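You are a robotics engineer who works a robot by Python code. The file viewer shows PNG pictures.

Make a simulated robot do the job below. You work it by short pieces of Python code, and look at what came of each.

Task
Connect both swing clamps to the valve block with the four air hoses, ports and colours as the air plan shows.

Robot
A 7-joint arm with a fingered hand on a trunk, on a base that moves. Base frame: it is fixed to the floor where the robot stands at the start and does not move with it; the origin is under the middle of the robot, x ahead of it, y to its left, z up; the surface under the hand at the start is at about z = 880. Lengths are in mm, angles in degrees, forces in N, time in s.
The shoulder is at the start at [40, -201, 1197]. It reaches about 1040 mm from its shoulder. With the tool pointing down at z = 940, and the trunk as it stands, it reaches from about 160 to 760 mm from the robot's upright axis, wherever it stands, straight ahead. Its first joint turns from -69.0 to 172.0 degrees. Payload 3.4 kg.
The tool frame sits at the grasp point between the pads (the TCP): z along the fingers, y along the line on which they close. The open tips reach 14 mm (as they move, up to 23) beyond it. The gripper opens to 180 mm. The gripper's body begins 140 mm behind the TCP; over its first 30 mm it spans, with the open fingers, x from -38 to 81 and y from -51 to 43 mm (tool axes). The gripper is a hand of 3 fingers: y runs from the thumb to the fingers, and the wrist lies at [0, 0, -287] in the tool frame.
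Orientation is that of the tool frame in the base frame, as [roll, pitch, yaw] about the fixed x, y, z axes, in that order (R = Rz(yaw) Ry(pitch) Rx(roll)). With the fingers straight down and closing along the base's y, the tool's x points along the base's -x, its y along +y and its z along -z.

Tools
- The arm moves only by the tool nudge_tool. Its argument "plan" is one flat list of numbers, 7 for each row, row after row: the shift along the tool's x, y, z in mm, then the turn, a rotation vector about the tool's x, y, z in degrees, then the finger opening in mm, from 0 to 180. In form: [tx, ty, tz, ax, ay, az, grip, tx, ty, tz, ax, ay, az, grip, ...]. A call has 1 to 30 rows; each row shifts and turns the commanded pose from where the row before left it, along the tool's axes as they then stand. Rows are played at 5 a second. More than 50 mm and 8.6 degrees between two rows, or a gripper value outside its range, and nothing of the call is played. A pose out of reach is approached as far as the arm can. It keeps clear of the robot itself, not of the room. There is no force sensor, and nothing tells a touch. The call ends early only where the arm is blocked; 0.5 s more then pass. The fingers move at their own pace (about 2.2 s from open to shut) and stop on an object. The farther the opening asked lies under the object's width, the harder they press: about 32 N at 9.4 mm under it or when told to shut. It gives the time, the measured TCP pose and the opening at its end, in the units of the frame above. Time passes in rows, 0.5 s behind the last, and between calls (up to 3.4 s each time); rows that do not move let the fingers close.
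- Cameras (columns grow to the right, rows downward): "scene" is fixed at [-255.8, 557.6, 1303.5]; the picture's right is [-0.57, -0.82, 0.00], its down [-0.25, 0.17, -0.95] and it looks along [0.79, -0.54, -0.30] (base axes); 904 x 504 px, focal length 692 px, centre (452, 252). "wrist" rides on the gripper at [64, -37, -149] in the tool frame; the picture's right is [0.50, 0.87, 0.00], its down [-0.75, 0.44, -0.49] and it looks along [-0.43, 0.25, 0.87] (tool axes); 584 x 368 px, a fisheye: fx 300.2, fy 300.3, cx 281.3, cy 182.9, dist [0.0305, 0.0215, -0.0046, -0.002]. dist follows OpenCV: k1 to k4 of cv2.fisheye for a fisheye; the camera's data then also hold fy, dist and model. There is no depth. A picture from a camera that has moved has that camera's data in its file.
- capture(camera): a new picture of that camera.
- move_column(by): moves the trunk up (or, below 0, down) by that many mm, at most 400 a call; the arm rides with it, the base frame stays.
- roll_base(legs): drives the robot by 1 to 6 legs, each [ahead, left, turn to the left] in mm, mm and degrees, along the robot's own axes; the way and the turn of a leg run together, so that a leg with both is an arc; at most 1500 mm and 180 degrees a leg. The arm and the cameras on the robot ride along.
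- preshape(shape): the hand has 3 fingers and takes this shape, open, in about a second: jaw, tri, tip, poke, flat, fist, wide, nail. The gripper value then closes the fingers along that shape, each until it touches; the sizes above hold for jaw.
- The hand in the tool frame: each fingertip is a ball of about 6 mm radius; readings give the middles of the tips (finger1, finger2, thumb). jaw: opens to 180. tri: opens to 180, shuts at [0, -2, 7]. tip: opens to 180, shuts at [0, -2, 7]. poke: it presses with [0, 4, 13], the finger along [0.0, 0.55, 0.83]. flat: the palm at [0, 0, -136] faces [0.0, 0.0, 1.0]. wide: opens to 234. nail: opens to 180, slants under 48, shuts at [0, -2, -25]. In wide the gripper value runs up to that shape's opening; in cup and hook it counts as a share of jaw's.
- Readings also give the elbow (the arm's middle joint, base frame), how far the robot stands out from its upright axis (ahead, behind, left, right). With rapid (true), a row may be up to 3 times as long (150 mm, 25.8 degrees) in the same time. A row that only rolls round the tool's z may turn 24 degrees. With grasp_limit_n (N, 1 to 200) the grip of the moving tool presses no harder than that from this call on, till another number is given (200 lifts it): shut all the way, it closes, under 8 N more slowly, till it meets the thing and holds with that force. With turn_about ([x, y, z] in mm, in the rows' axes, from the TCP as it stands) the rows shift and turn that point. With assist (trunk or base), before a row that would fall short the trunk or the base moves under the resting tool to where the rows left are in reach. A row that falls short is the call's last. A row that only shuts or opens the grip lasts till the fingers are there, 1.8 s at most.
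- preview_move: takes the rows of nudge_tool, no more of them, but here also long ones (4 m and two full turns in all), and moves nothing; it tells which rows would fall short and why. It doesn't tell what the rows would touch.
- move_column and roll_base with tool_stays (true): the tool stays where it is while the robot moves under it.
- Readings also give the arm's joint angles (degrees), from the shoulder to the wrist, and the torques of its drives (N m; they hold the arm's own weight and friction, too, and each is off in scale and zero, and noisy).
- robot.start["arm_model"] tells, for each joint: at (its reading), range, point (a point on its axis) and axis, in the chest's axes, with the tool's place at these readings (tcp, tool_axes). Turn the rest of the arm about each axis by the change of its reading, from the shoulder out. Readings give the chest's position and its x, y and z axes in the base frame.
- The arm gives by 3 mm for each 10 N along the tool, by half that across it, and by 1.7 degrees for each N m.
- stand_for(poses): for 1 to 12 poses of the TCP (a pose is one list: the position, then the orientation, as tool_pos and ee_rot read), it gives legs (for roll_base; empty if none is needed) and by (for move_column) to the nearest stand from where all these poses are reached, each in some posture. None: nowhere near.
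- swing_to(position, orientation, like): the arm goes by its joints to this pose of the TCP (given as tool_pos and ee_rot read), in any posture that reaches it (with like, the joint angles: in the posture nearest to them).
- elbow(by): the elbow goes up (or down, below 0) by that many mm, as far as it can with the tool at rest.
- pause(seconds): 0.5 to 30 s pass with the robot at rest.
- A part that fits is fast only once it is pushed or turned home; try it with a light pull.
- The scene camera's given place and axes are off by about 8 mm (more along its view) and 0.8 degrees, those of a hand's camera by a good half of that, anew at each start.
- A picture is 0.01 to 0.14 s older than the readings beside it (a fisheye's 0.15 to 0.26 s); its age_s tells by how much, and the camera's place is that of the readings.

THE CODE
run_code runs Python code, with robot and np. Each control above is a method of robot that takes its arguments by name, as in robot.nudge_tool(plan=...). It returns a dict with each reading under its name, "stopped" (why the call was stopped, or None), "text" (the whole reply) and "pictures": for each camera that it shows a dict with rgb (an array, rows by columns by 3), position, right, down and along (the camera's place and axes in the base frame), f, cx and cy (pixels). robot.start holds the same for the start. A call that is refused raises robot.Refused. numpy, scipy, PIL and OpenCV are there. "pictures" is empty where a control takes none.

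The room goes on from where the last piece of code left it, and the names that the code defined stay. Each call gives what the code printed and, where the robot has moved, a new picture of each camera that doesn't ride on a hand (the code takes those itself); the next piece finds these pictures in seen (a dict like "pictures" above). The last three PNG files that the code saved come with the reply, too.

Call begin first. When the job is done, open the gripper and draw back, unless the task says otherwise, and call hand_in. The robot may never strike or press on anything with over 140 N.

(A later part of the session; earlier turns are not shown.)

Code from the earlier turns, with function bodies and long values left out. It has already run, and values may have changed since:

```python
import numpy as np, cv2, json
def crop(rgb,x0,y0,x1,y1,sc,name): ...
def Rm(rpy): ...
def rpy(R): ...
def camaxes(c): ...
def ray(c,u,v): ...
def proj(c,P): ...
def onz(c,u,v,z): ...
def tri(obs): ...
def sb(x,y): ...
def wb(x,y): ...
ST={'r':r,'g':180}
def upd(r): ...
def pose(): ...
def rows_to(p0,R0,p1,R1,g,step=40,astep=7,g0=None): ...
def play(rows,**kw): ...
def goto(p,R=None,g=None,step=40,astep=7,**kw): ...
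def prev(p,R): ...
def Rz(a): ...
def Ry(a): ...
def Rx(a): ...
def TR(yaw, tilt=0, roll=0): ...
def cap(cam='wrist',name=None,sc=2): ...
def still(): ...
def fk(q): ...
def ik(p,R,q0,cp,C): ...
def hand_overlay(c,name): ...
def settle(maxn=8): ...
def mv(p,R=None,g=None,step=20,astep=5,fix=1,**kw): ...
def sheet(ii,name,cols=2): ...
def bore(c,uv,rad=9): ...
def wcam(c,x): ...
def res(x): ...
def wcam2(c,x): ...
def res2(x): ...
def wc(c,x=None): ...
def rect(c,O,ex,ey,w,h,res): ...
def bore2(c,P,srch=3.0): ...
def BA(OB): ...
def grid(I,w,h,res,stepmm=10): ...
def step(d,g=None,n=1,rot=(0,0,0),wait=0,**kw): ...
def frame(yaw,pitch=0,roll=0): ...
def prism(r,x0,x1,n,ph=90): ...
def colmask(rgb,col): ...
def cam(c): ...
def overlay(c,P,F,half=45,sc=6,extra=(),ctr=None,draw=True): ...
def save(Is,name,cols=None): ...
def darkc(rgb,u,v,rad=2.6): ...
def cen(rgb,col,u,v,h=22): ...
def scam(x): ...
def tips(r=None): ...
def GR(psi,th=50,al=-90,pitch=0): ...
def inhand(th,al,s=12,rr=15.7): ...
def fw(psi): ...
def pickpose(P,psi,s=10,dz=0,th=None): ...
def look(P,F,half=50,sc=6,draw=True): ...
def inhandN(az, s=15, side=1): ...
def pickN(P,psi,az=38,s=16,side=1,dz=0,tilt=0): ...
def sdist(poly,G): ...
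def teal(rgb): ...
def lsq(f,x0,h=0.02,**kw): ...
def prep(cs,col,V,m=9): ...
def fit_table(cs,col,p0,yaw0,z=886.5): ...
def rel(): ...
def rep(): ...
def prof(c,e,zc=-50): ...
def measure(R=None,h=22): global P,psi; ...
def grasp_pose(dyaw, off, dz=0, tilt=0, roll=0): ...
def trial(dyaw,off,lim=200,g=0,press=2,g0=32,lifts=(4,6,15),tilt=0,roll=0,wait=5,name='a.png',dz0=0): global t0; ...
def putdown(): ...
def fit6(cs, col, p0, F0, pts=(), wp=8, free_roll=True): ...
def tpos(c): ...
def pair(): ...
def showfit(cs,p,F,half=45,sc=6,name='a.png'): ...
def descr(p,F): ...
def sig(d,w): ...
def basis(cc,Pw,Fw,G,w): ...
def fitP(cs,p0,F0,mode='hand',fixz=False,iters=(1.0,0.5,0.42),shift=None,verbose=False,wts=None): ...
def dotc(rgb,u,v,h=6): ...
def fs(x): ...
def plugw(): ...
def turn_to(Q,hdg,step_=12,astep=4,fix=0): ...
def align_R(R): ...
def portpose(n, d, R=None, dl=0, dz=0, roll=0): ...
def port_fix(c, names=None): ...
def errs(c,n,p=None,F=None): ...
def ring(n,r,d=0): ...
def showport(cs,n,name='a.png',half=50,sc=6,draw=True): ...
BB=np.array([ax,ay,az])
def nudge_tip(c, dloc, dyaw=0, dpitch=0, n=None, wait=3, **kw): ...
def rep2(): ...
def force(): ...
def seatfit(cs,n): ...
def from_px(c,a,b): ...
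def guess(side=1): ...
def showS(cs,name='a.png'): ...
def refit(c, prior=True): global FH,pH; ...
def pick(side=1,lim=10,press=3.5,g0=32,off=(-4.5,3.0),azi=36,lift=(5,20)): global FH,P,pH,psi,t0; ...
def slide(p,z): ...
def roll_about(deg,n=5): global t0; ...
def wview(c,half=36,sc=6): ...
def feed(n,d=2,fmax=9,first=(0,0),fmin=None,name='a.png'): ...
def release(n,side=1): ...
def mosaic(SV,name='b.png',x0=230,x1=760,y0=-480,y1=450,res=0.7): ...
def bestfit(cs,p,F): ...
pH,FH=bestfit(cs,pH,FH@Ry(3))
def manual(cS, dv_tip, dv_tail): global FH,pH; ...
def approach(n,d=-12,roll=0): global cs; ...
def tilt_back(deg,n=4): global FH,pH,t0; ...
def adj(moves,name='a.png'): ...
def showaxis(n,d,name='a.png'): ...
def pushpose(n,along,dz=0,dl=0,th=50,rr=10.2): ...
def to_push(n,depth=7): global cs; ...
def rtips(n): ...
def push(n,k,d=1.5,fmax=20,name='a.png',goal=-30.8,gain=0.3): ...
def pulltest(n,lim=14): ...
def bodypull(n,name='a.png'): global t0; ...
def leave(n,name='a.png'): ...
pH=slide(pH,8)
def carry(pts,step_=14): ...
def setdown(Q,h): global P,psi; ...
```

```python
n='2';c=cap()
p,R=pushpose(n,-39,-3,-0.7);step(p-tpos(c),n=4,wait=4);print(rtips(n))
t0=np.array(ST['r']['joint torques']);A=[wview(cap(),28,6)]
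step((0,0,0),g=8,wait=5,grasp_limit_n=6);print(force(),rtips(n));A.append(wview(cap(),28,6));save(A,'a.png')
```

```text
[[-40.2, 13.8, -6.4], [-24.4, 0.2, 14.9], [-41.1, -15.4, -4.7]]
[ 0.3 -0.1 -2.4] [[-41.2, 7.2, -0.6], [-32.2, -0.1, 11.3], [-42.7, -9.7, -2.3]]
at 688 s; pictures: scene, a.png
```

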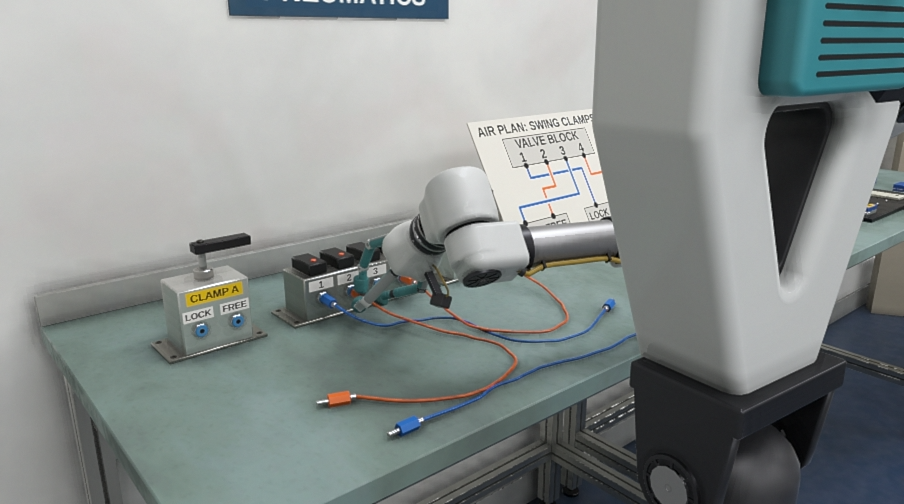

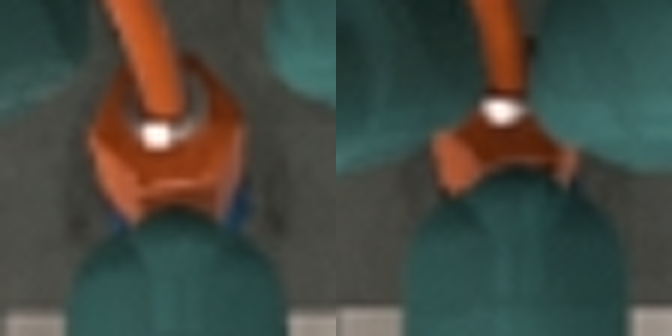

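```python
step(BB.T@[0,0.3,1.2],wait=2);print(force(),rtips(n))
push('2',16,d=1.7,fmax=29)
```

```text
[ 1.1  0.3 -1.9] [[-41.1, 7.3, -0.3], [-32.0, 0.0, 11.6], [-42.6, -9.6, -2.0]]
F [ 3.5 -0.  -2.3] [[-41.2, 8.1, -0.6], [-31.5, 1.9, 11.2], [-42.1, -7.4, -1.7]] 
F [ 2.5  0.3 -3.2] [[-37.8, 5.5, 1.3], [-31.1, -0.3, 9.4], [-39.3, -9.5, 1.1]] 
F [ 5.6 -0.7 -3.5] [[-38.3, 5.9, 1.9], [-31.7, 0.3, 10.2], [-39.7, -9.1, 1.7]] 
F [ 8.1 -0.5 -3.4] [[-37.6, 8.1, 1.4], [-32.4, 0.7, 10.5], [-39.3, -7.7, 2.0]] 
F [10.4 -0.8 -4.1] [[-37.4, 7.8, -0.2], [-31.7, -0.4, 9.0], [-38.2, -7.5, 0.8]] 
F [13.5  0.1 -3.5] [[-36.8, 7.3, 2.1], [-32.5, 0.2, 9.8], [-36.9, -7.4, 2.5]] 
F [15.8  0.7 -3.4] [[-36.3, 8.8, 0.7], [-31.4, 1.8, 9.3], [-35.7, -5.8, 1.9]] 
F [17.2  0.5 -3.3] [[-35.2, 8.8, 2.5], [-29.6, 2.2, 12.7], [-33.8, -6.2, 4.6]] 
F [11.6  0.2 -1.6] [[-31.0, 10.4, 3.1], [-24.8, 3.2, 11.6], [-29.7, -5.1, 5.0]]
at 696 s; pictures: scene, a.png
```

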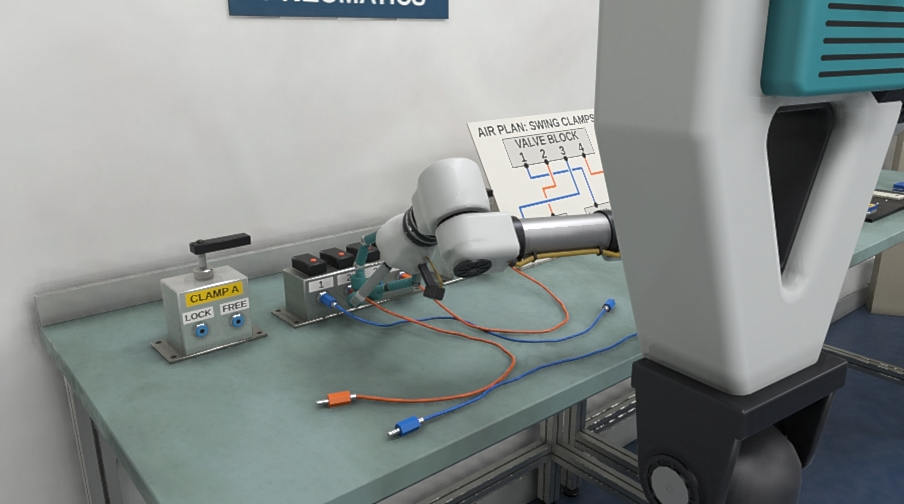

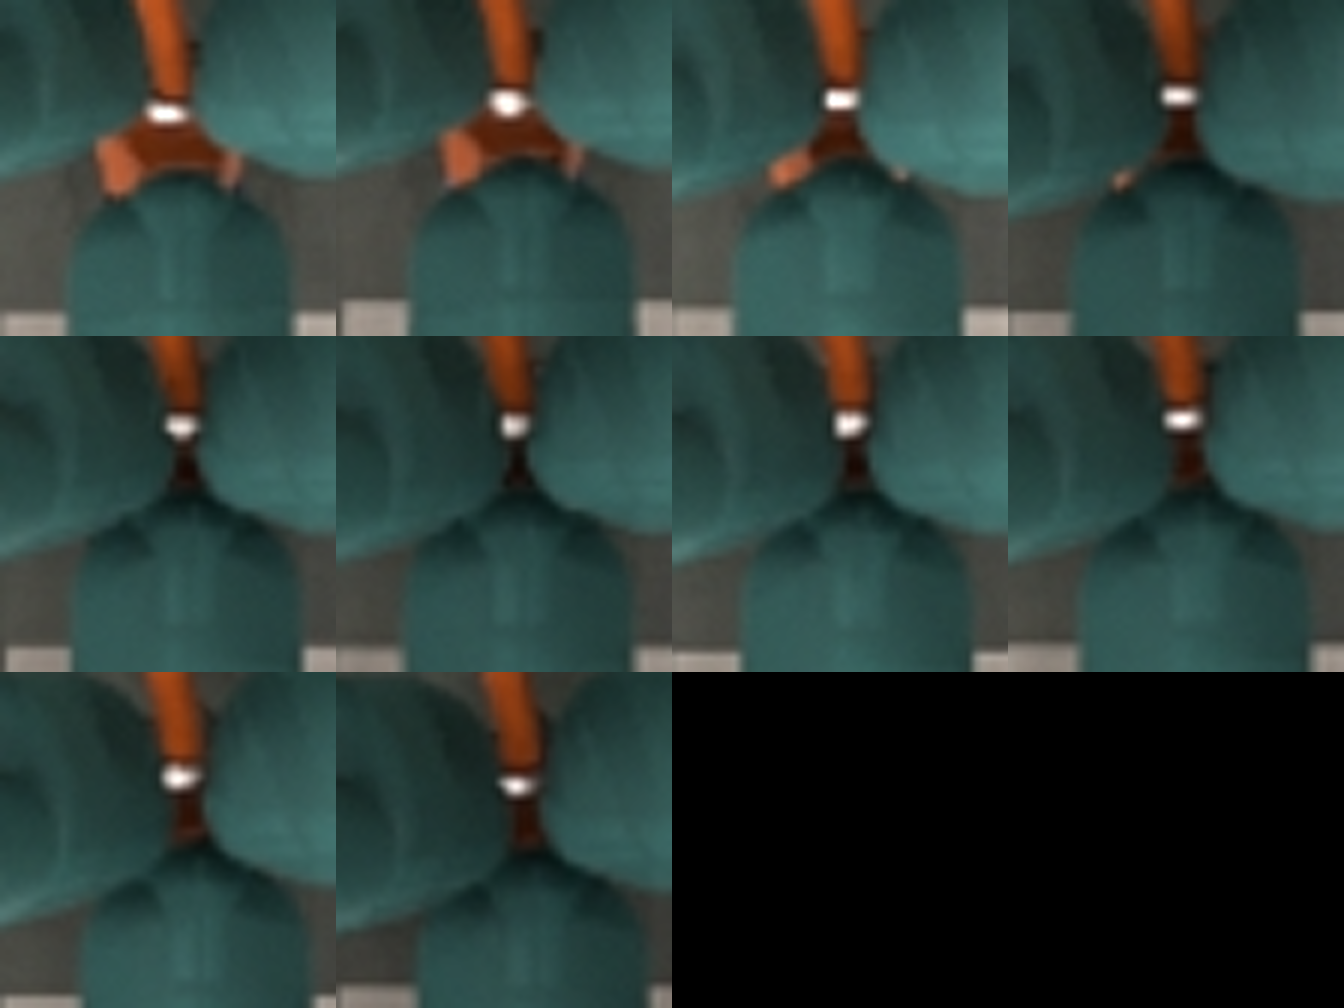

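```python
for d in [(1.5,-0.8,-1),(1.5,-0.3,-0.5)]:
    step(BB.T@np.array(d),wait=2);print(force(),rtips(n))
for i in range(3):
    F_=force();step(BB.T@[-min(4,max(0,F_[0]*0.5)),0,0],wait=2);print(force(),rtips(n))
step((0,0,0),g=28,wait=3,grasp_limit_n=200);print(force(),rtips(n))
showaxis(n,13)
```

```text
[12.5 -0.5 -2.3] [[-30.6, 8.7, 3.5], [-25.3, 0.8, 12.7], [-29.2, -6.8, 5.3]]
[15.1 -0.  -3.9] [[-30.3, 8.7, 3.3], [-25.0, 0.9, 12.5], [-28.9, -6.8, 5.1]]
[ 7.  -0.9 -1.9] [[-31.1, 8.0, 3.0], [-24.6, 1.2, 11.9], [-29.7, -7.3, 4.1]]
[ 2.8 -1.3 -2.2] [[-32.5, 7.0, 4.2], [-27.1, 0.1, 11.9], [-33.0, -7.8, 4.3]]
[ 1.1 -2.  -1. ] [[-31.4, 6.4, 5.4], [-26.4, 0.1, 12.4], [-31.4, -6.1, 5.9]]
[ 0.5  0.3 -0.1] [[-34.9, 16.4, -1.0], [-14.4, -1.6, 23.1], [-34.5, -18.2, -0.8]]
at 701 s; pictures: scene, a.png
```

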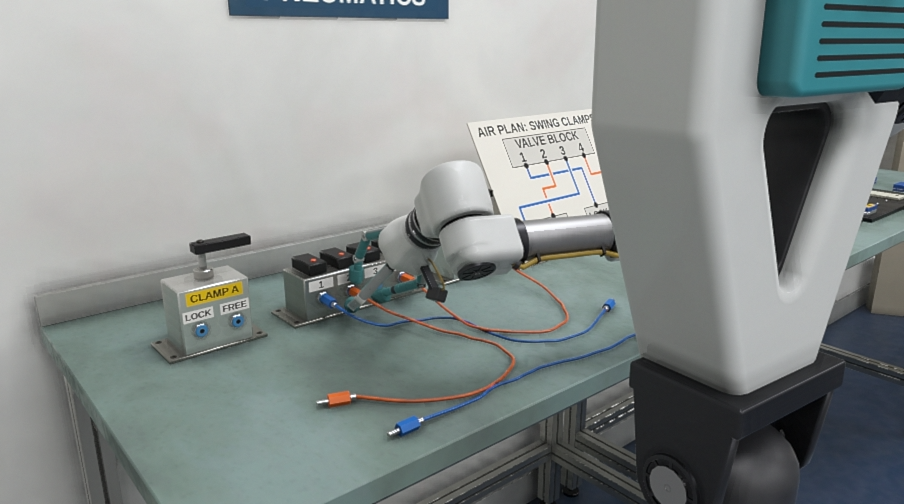

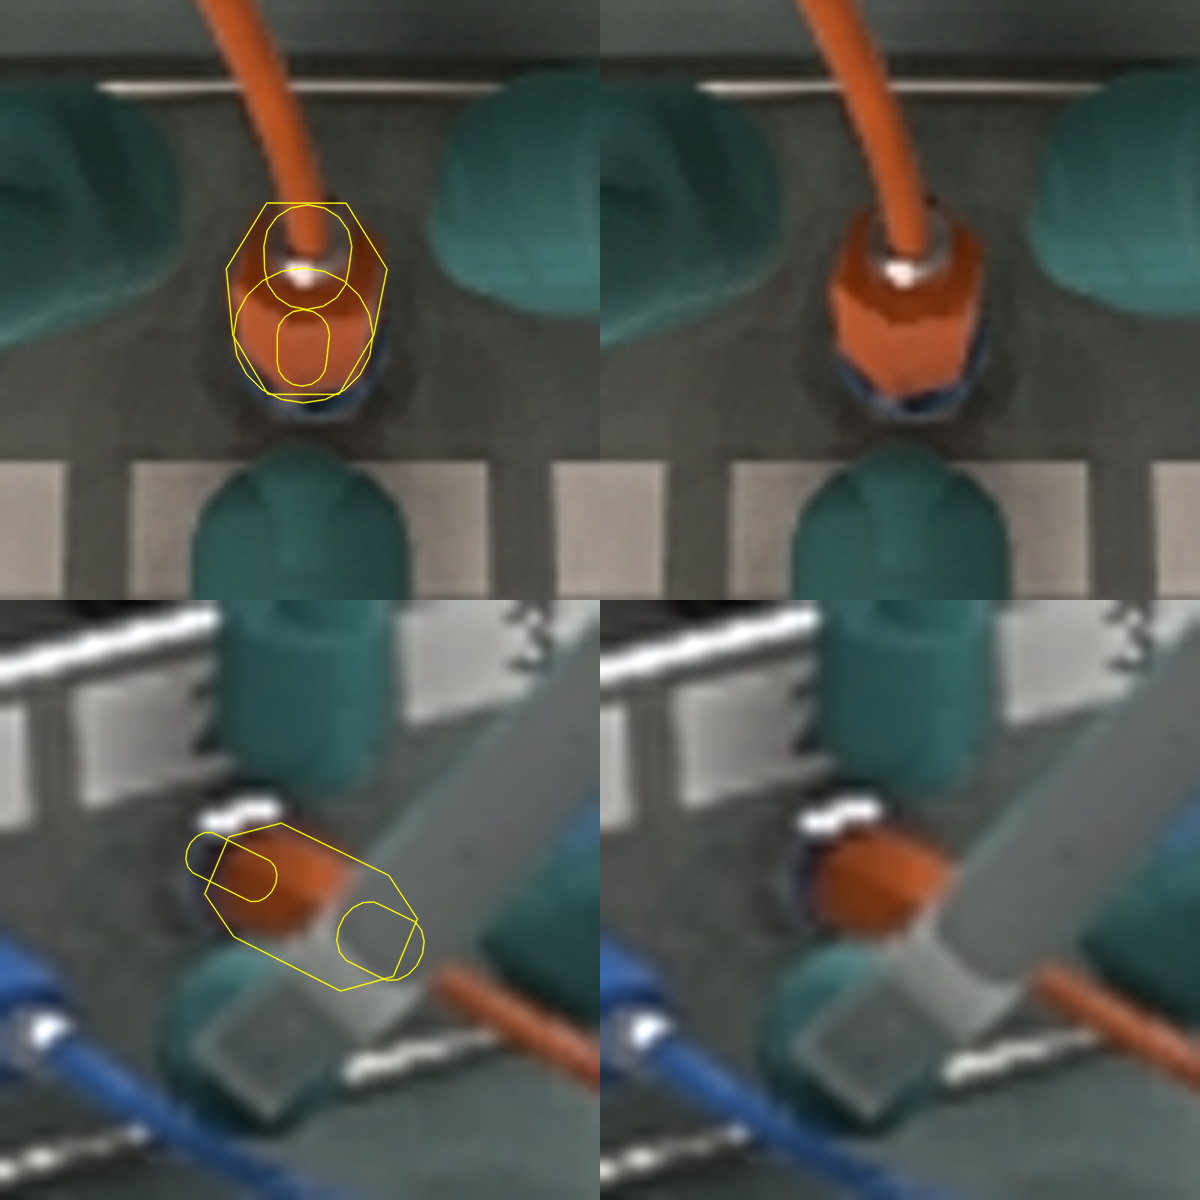

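```python
def bodypull(n,name='a.png',al=-20,g=26):
    global t0
    step((0,0,0),g=g,wait=1)
    p,R=pushpose(n,al,-1.5,0,rr=14.5);mv(p,R,g=g,step=4,fix=1);t0=np.array(ST['r']['joint torques']);print(rtips(n))
    step((0,0,0),g=0,wait=5,grasp_limit_n=15);print('grip',force(),rtips(n),ST['r']['finger_gap'])
    A=[wview(cap(),28,6)]
    for i in range(8):
        F_=force();step(BB.T@[-2.2,np.clip(-.2*F_[1],-1,1),np.clip(-.2*F_[2],-1,1)],wait=2);F_=force();T=rtips(n);print('pull',F_,T)
        if F_[0]<-6 or T[0][0]<-26: break
    A.append(wview(cap(),28,6));save(A,name)
    step(BB.T@[-F_[0]*0.5,0,0],wait=1)
bodypull('2','b.png')
```

```text
[[-20.3, 17.3, -3.3], [-1.4, -0.4, 18.9], [-20.0, -16.1, -2.5]]
grip [-0.7 -0.4 -3.9] [[-14.6, 10.9, 3.8], [-9.4, 0.9, 13.7], [-16.6, -10.0, 2.6]] 11.5
pull [-5.7 -0.6 -1.8] [[-15.7, 9.9, 5.3], [-9.8, 0.9, 14.2], [-17.0, -10.0, 3.1]]
pull [-8.3  0.1 -1.6] [[-18.0, 10.1, 4.9], [-16.9, -0.4, 11.5], [-19.2, -8.6, 4.7]]
at 710 s; pictures: scene, b.png
```

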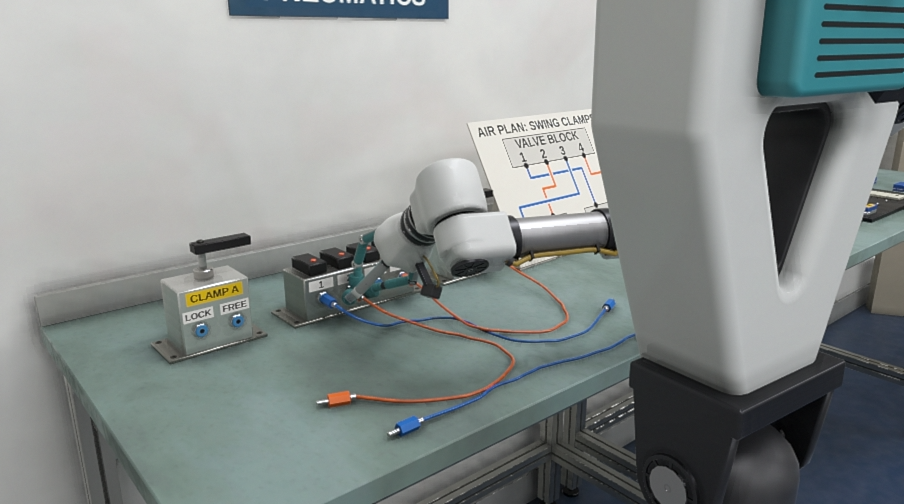

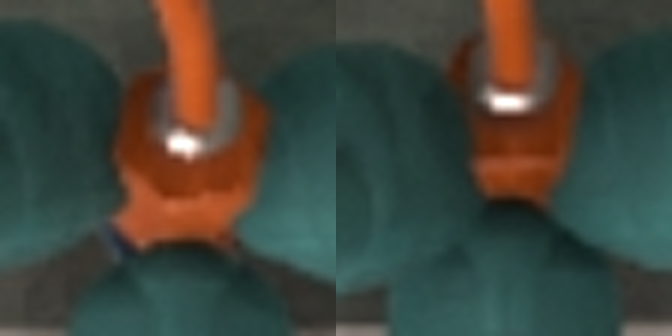

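```python
leave('2')
SV=[]
for p_,R_ in [((450,60,1100),TR(-30,-12)),((440,200,1120),TR(-30,-12))]:
    mv(p_,R_,g=150,fix=0);settle();SV.append(cap())
mv((470,-220,1090),TR(-30,-10),g=150,fix=0);settle();SV.append(cap())
MO=mosaic(SV)
```

```text
open [-0.9 -0.3  0.4] [[-23.7, 17.4, -1.1], [-3.9, 0.8, 20.0], [-23.0, -15.9, -1.6]]
off by [ 0.6 -2.  -0.7] 0.2
at 732 s; pictures: scene, a.png, b.png
```

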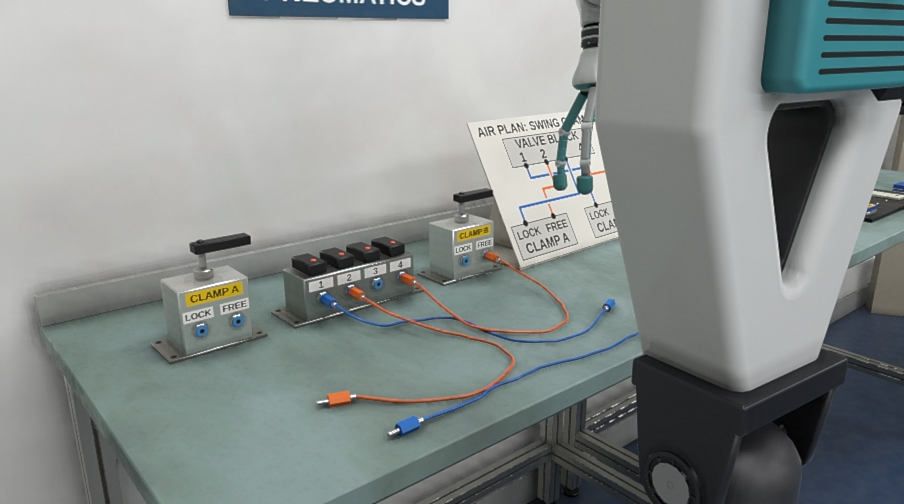

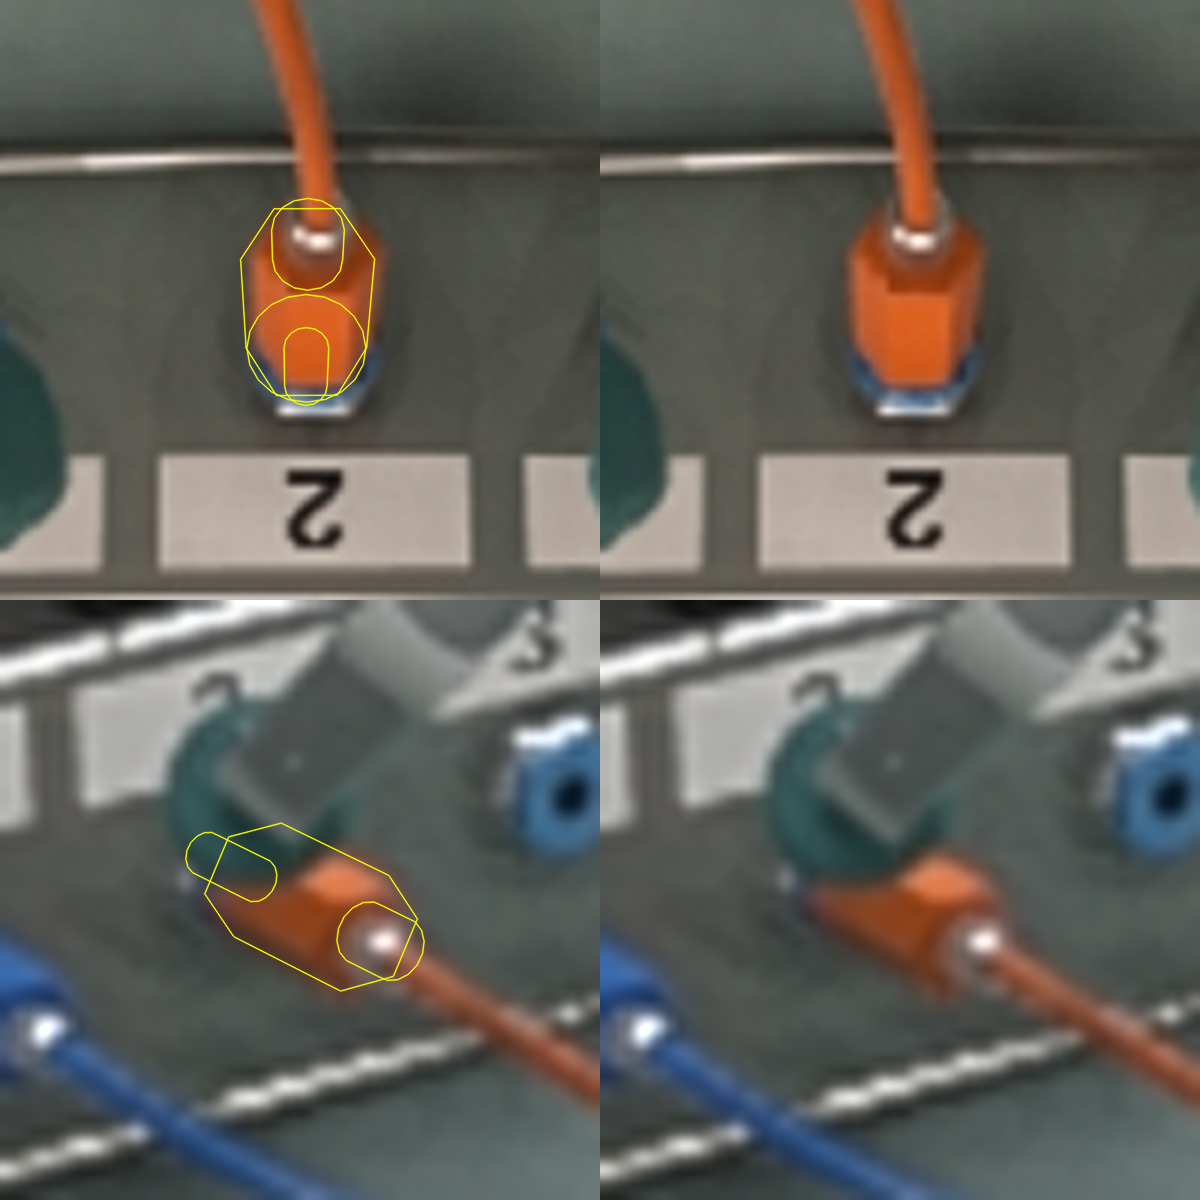

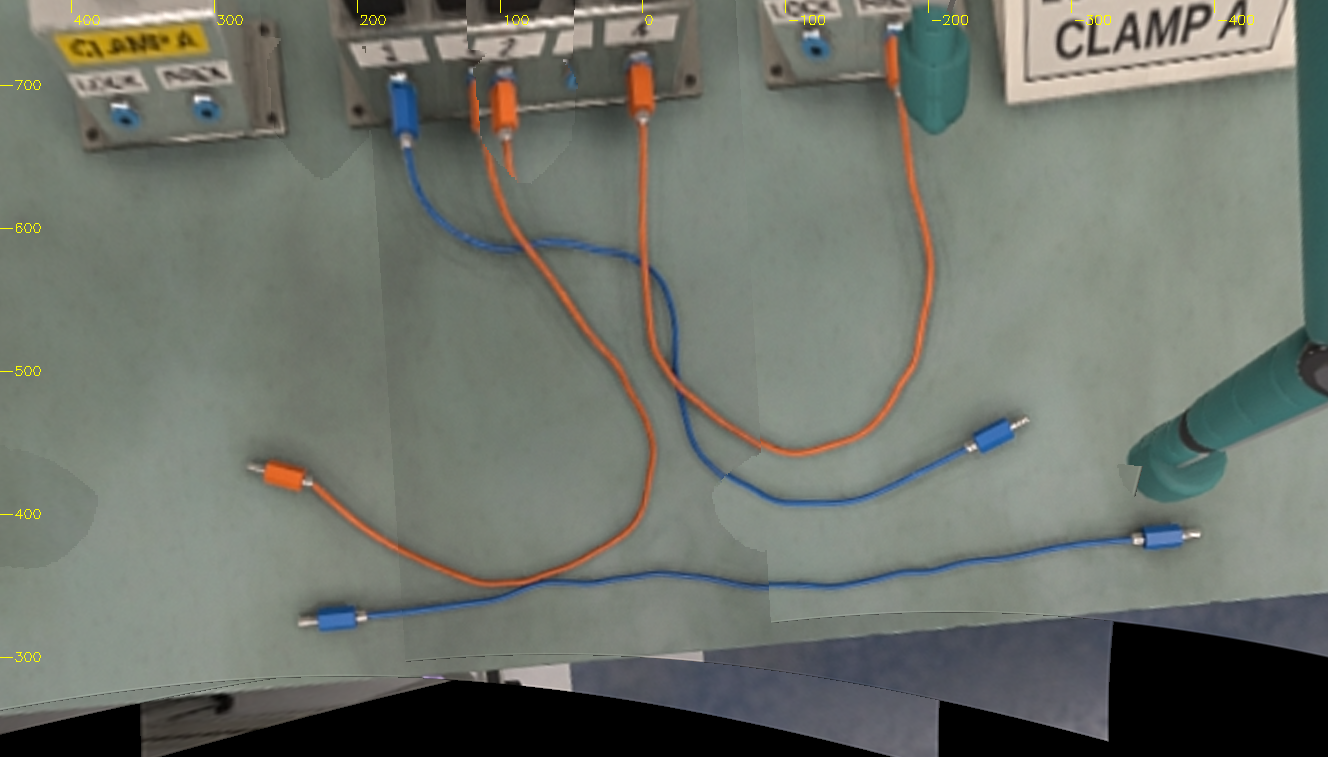

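```python
COLR='o';P=MO(284,476);psi=78
P,psi,e=fit_table([SV[1]],COLR,P,psi);print(P,psi,e)
mv((450,100,1050),TR(50,0),g=70,fix=0)
c=measure(TR(psi+54,0));print(ST['r']['joint angles'])
save([overlay(c,P,frame(psi),half=70,sc=4)],'c.png')
pick(press=4.5)
```

```text
[427.   250.31 886.5 ] 74.35404825082617 0.072
off by [-0.2  3.5 -1.1] 0.3
off by [ 1.5  -2.41 -0.7 ] 0.2
plug [428.04 248.67 886.5 ] 75.4 0.066
[76.9, 11.9, -92.0, 111.2, 75.4, -90.5, -118.9]
off by [-2.31  0.54  0.6 ] 0.3
plug [427.15 249.88 886.5 ] 74.7 0.08
[430.1, 244.0, 894.2] gap 32.5 [[19.4, 11.4, 6.7], [-18.9, 11.0, 6.9], [0.1, -22.4, 7.0]] [[-25.1, -12.8, 1.1], [-2.2, 18.0, 0.7], [13.6, -17.1, 0.7]] [-5.   0.8 -3.   0.2  0.4  0.6  0. ]
[429.4, 243.1, 892.4] gap 18.0 [[9.7, 3.7, 6.3], [-14.7, 9.2, 5.6], [0.2, -9.8, 6.1]] [[-14.2, -9.0, -0.5], [-4.3, 14.0, 0.4], [2.3, -9.2, -0.2]] [-3.6  0.5 -3.  -1.2  0.2 -0.2 -0. ]
[428.9, 244.7, 893.6] gap 15.5 [[9.3, 5.4, 6.1], [-15.3, 8.0, 6.5], [0.2, -9.8, 6.1]] [[-13.9, -6.8, 1.0], [-1.5, 14.6, 0.6], [3.7, -8.4, 1.0]] [ 0.7  0.2 -0.1  0.7 -0.1 -0.1  0.1]
[428.8, 244.2, 913.7] gap 14.6 [[9.6, 4.8, 7.6], [-14.3, 9.2, 7.2], [0.2, -9.8, 6.1]] [[-14.1, -7.4, 19.6], [-3.6, 14.5, 20.0], [3.2, -8.4, 21.1]] [ 1.6 -0.1  0.5 -0.2  0.1 -0.  -0. ]
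in hand [-8.08 -1.57  6.11] heading 80.9 pitch -1.3 roll -6.6 tips in plug [[-16.5, -8.6, -2.9], [-3.8, 11.9, 0.2], [0.6, -11.6, -1.3]]
pinch width 23.9
at 753 s; pictures: scene, c.png, a.png
```

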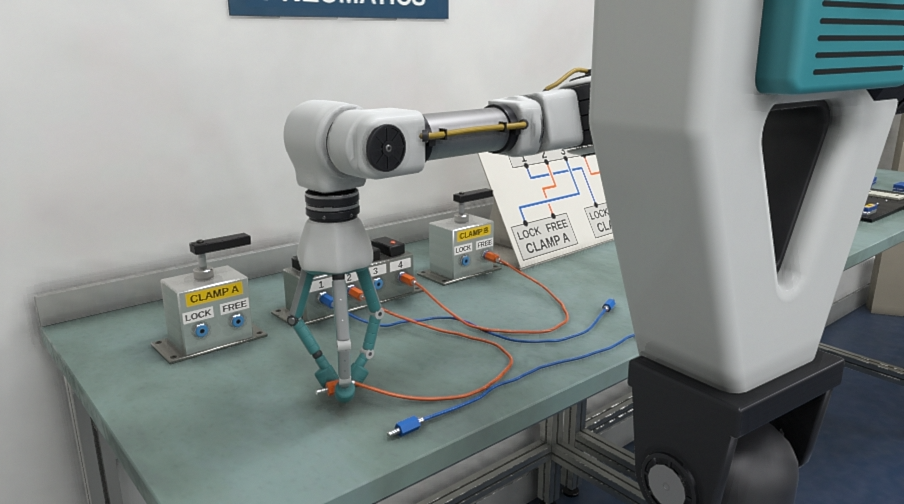

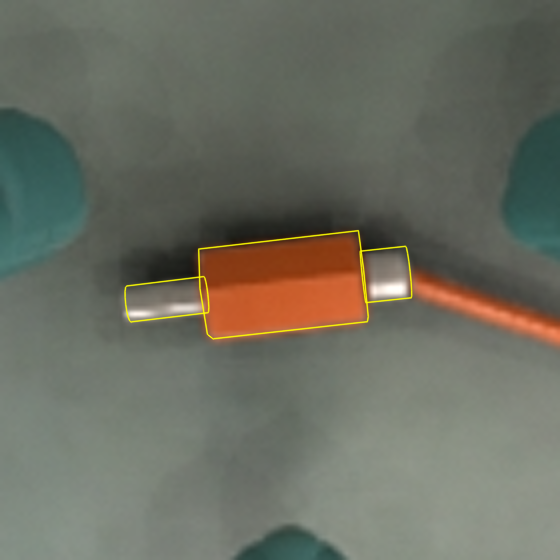

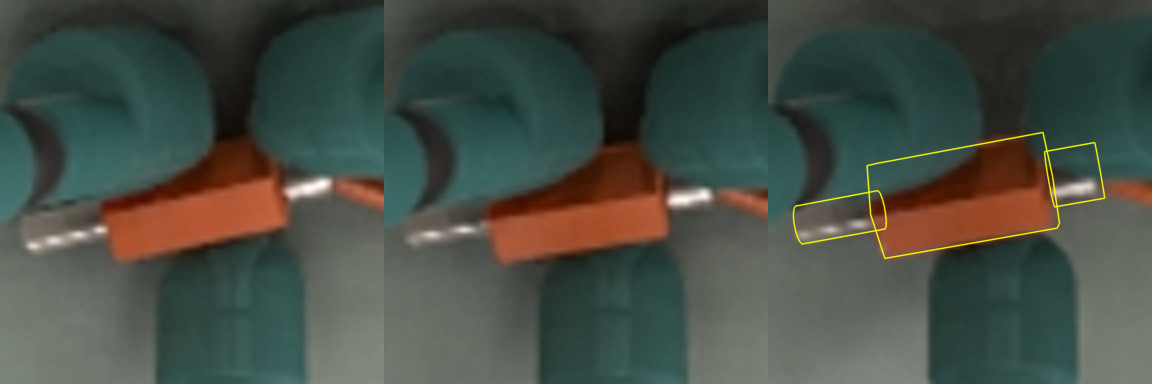

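```python
carry([((480,275,920),62)])
settle();cs=pair();showS(cs,'b.png')
```

```text
(480, 275, 920) gap 14.6 width 23.9
at 757 s; pictures: scene, b.png
```

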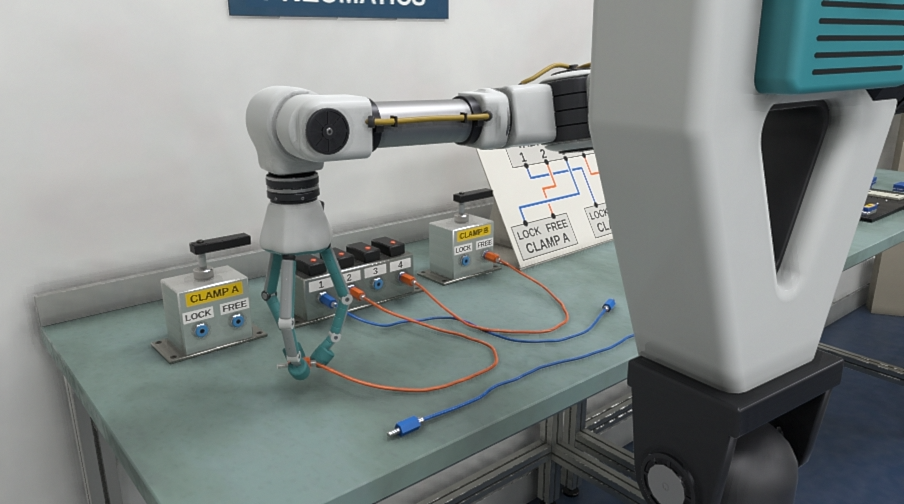

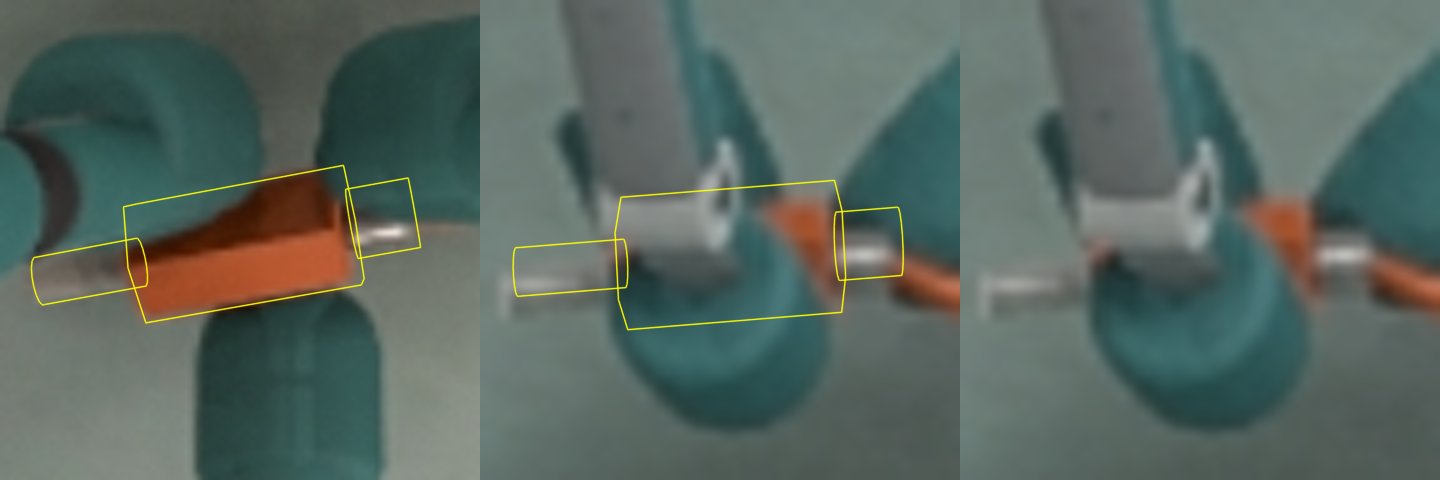

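```python
refit(cs[0]);manual(cs[1],2.0,1.2);descr(pH,FH);refit(cs[0]);descr(pH,FH);showS(cs,'b.png')
```

```text
refit shift [ 0.5 -0.5 -0.1] free fit tip [ 1.   1.2 -2.8] [6.5]
in hand [-8.86 -2.42  7.82] heading 63.5 pitch -2.5 roll -10.8 tips in plug [[-17.9, -8.3, -2.1], [-4.3, 10.6, 2.0], [-0.0, -12.6, -0.4]]
refit shift [-0.3  0.1 -0. ] free fit tip [-0.1  0.9 -1.1] [6.4]
in hand [-8.66 -2.16  7.82] heading 63.7 pitch -2.5 roll -10.6 tips in plug [[-17.6, -8.2, -2.1], [-3.9, 10.6, 2.0], [0.3, -12.7, -0.3]]
at 757 s; pictures: b.png
```

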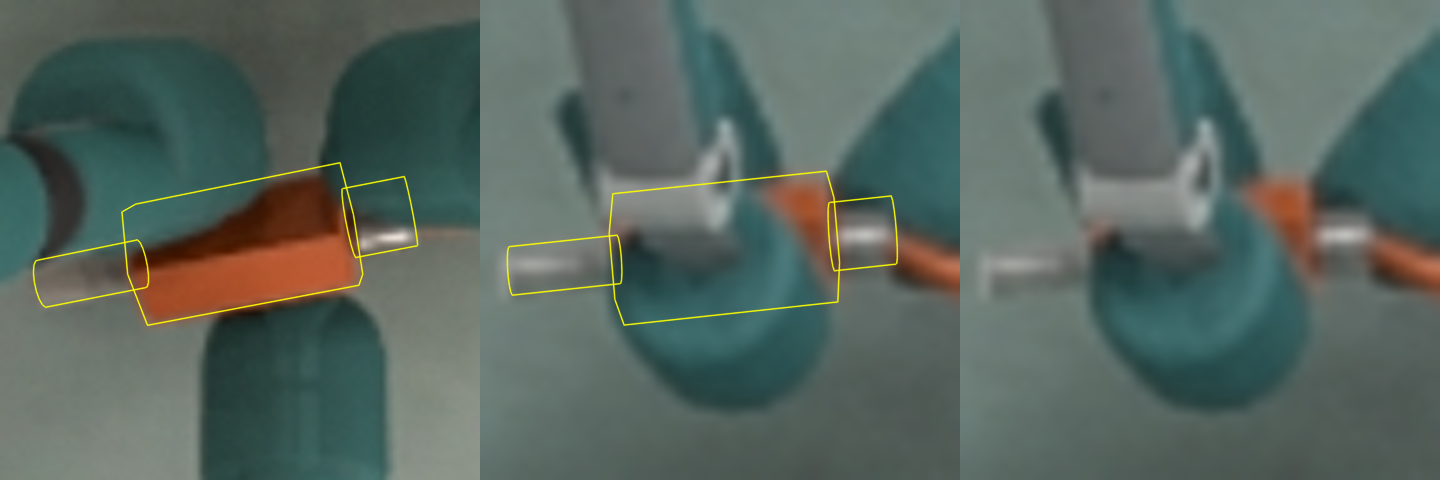

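```python
CUR='AF'
if carry([((530,283,921),35),((580,288,921),6)]):
    approach('AF')
```

```text
(530, 283, 921) gap 15.2 width 23.8
(580, 288, 921) gap 15.2 width 23.8
[611.7, 285.7, 927.7] along -44.7 gap 14.9 [[8.7, 4.9, 6.6], [-13.8, 8.1, 7.7], [0.2, -11.0, 5.8]] [ 5.23 -0.42 -0.63 -0.3   0.03  0.11  0.02] 
tip rel port (depth,left,up) [-11.11   0.81   0.24] yaw -0.1 pitch -0.0
refit shift [ 0.2 -0.2 -0. ] free fit tip [ 0.2 -0.7  0.6] [6.6]
tip rel port (depth,left,up) [-10.9    0.61   0.26] yaw -0.7 pitch -0.0
at 766 s; pictures: scene, a.png
```

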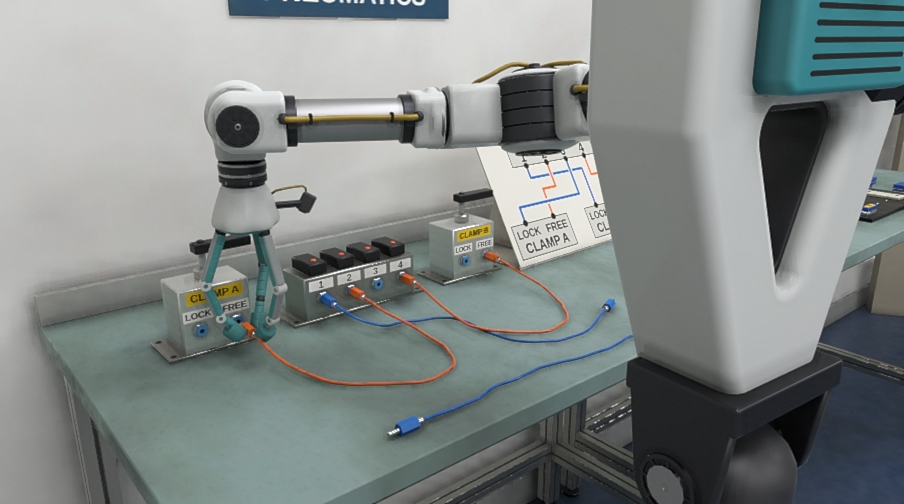

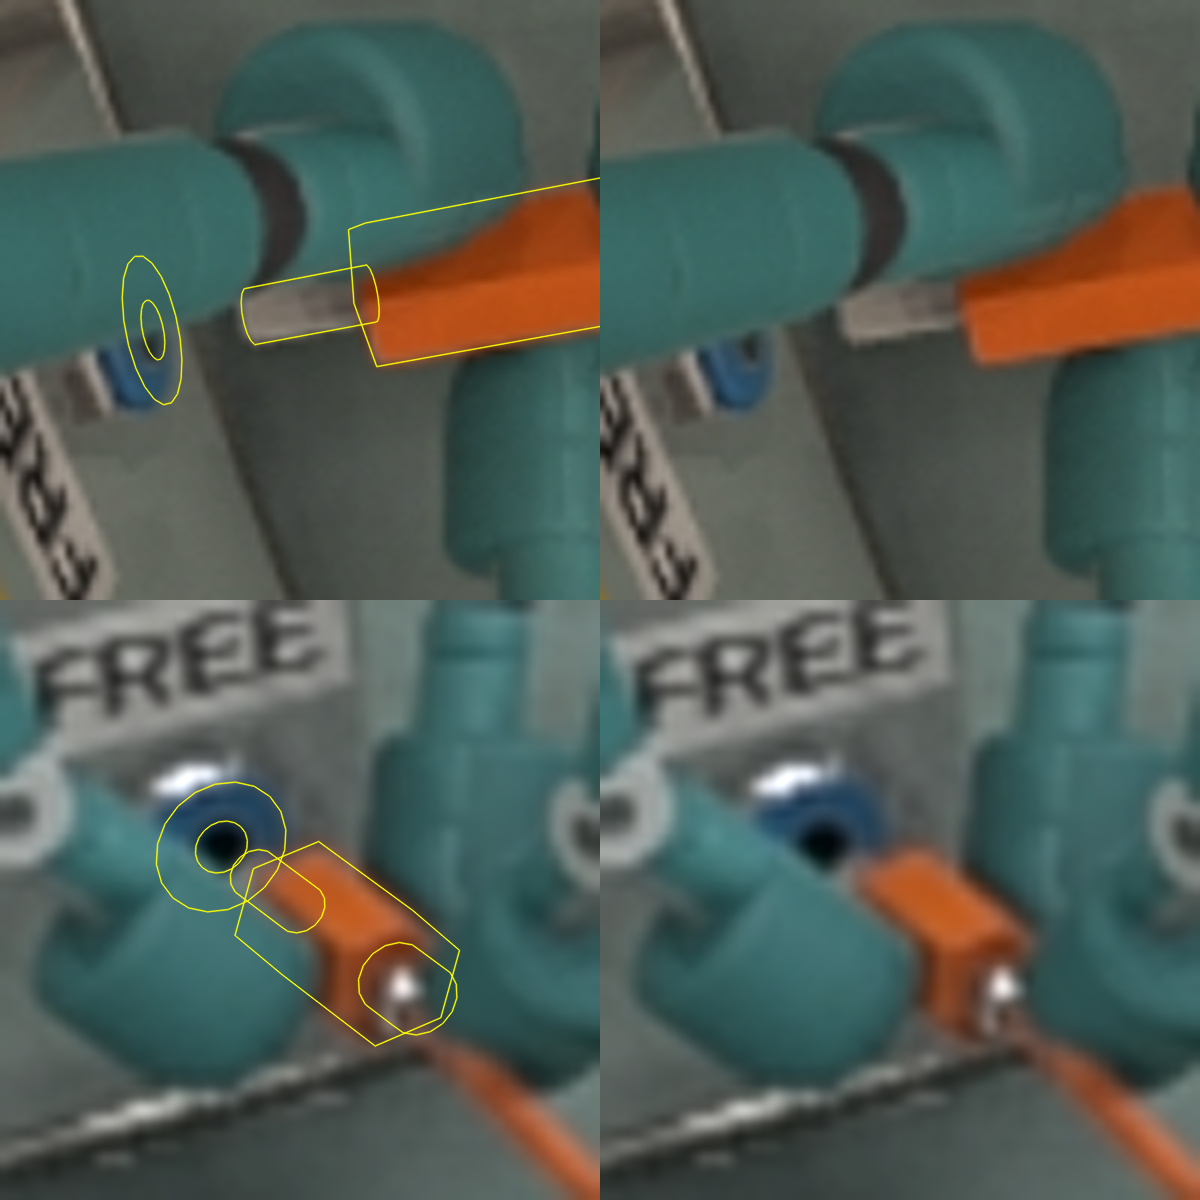

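```python
nudge_tip(cs[0],(7,0.2,0),0.7,wait=4);t0=np.array(ST['r']['joint torques']);rep2()
feed(8,fmax=6.5)
```

```text
[616.3, 287.9, 926.9] along -39.9 gap 14.9 [[8.7, 4.9, 6.6], [-13.8, 8.1, 7.7], [0.2, -11.0, 5.8]] [0. 0. 0. 0. 0. 0. 0.] 
along -36.3 F [ 0.7  0.3 -1.3] gap 14.9 [[8.7, 4.9, 6.6], [-13.8, 8.1, 7.7], [0.2, -11.0, 5.8]] 
along -35.1 F [ 0.2  0.2 -0.6] gap 14.9 [[8.7, 4.9, 6.6], [-13.8, 8.1, 7.7], [0.2, -11.0, 5.8]] 
along -33.6 F [ 1.1  0.  -1.3] gap 14.9 [[8.7, 4.9, 6.6], [-13.8, 8.1, 7.7], [0.2, -11.0, 5.8]] 
along -29.6 F [ 2.1  0.9 -1. ] gap 16.3 [[9.3, 5.3, 5.8], [-13.9, 8.7, 6.5], [0.4, -8.6, 6.5]] 
along -30.0 F [ 3.5  1.2 -0.7] gap 16.0 [[9.3, 5.3, 5.8], [-13.9, 8.7, 6.5], [0.4, -8.6, 6.5]] 
along -28.5 F [ 4.8  1.2 -1. ] gap 15.1 [[9.0, 6.6, 5.7], [-14.0, 10.1, 6.8], [0.4, -8.6, 6.5]] 
along -25.8 F [ 5.   1.5 -1.1] gap 15.1 [[9.0, 6.6, 5.7], [-14.0, 10.1, 6.8], [0.4, -8.6, 6.5]] 
along -24.3 F [ 7.2  2.6 -1.5] gap 15.1 [[9.8, 7.4, 5.7], [-12.7, 10.1, 7.1], [0.4, -8.6, 6.5]]
at 773 s; pictures: scene, a.png
```

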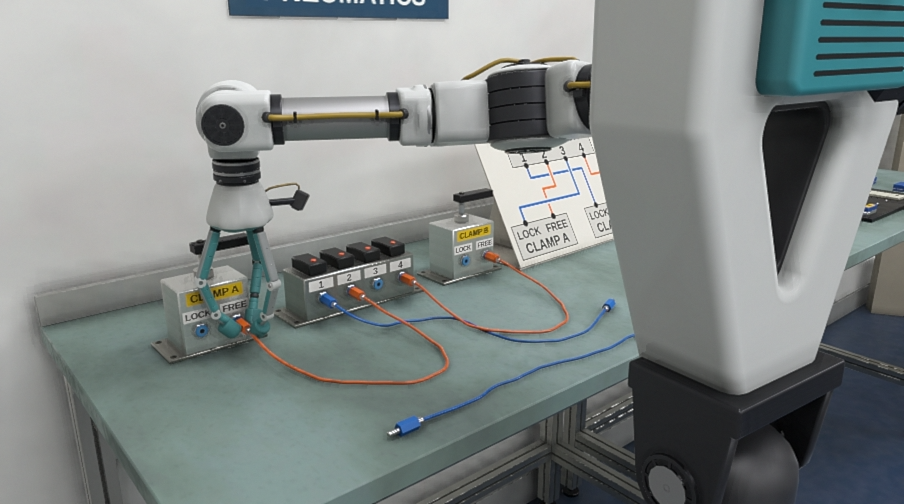

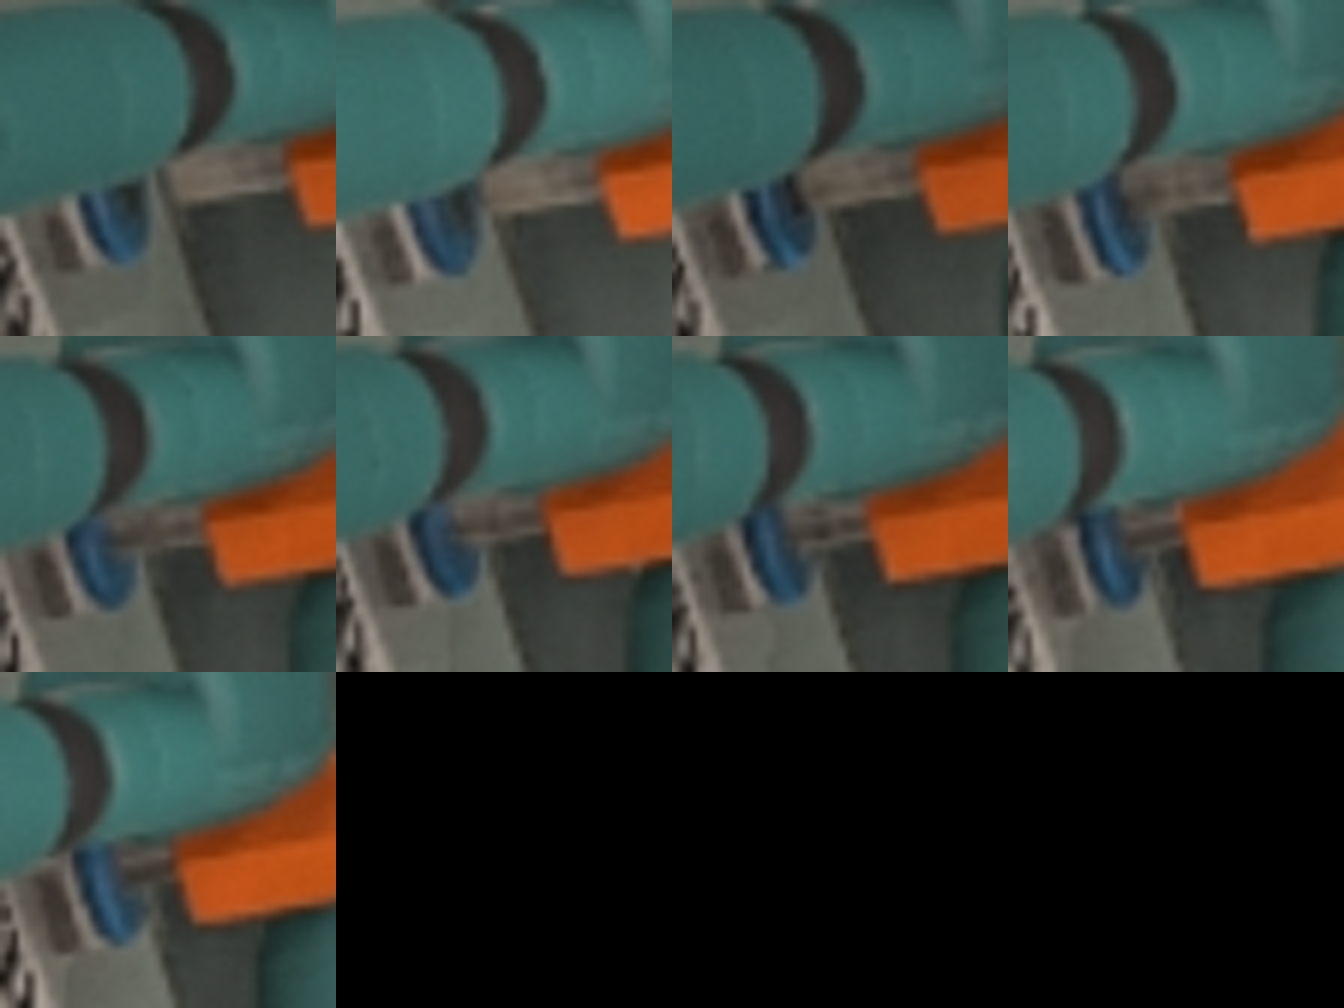

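```python
adj([(0.5,-1.0,0.3),(0.8,-0.3,0),(-2.5,0,0),(-2,0,0),(-1.5,0,0)])
```

```text
(0.5, -1.0, 0.3) along -24.2 F [ 6.6  1.7 -0.1] gap 15.0 [[9.8, 7.4, 5.7], [-12.7, 10.1, 7.1], [0.4, -8.6, 6.5]] 
(0.8, -0.3, 0) along -24.1 F [ 6.8  1.8 -1.1] gap 15.4 [[9.8, 7.4, 5.7], [-12.7, 10.1, 7.1], [0.4, -8.6, 6.5]] 
(-2.5, 0, 0) along -24.3 F [ 3.8  0.1 -1. ] gap 16.4 [[8.8, 6.8, 7.0], [-13.7, 10.1, 7.0], [-0.6, -9.4, 4.2]] 
(-2, 0, 0) along -26.5 F [ 1.6 -0.4 -1. ] gap 16.1 [[9.7, 5.9, 6.0], [-13.9, 8.8, 7.0], [0.0, -10.6, 6.1]] 
(-1.5, 0, 0) along -26.3 F [-1.5 -0.8 -1.4] gap 15.6 [[8.2, 5.6, 6.3], [-14.6, 8.3, 6.5], [0.0, -10.6, 6.1]]
at 778 s; pictures: scene, a.png
```

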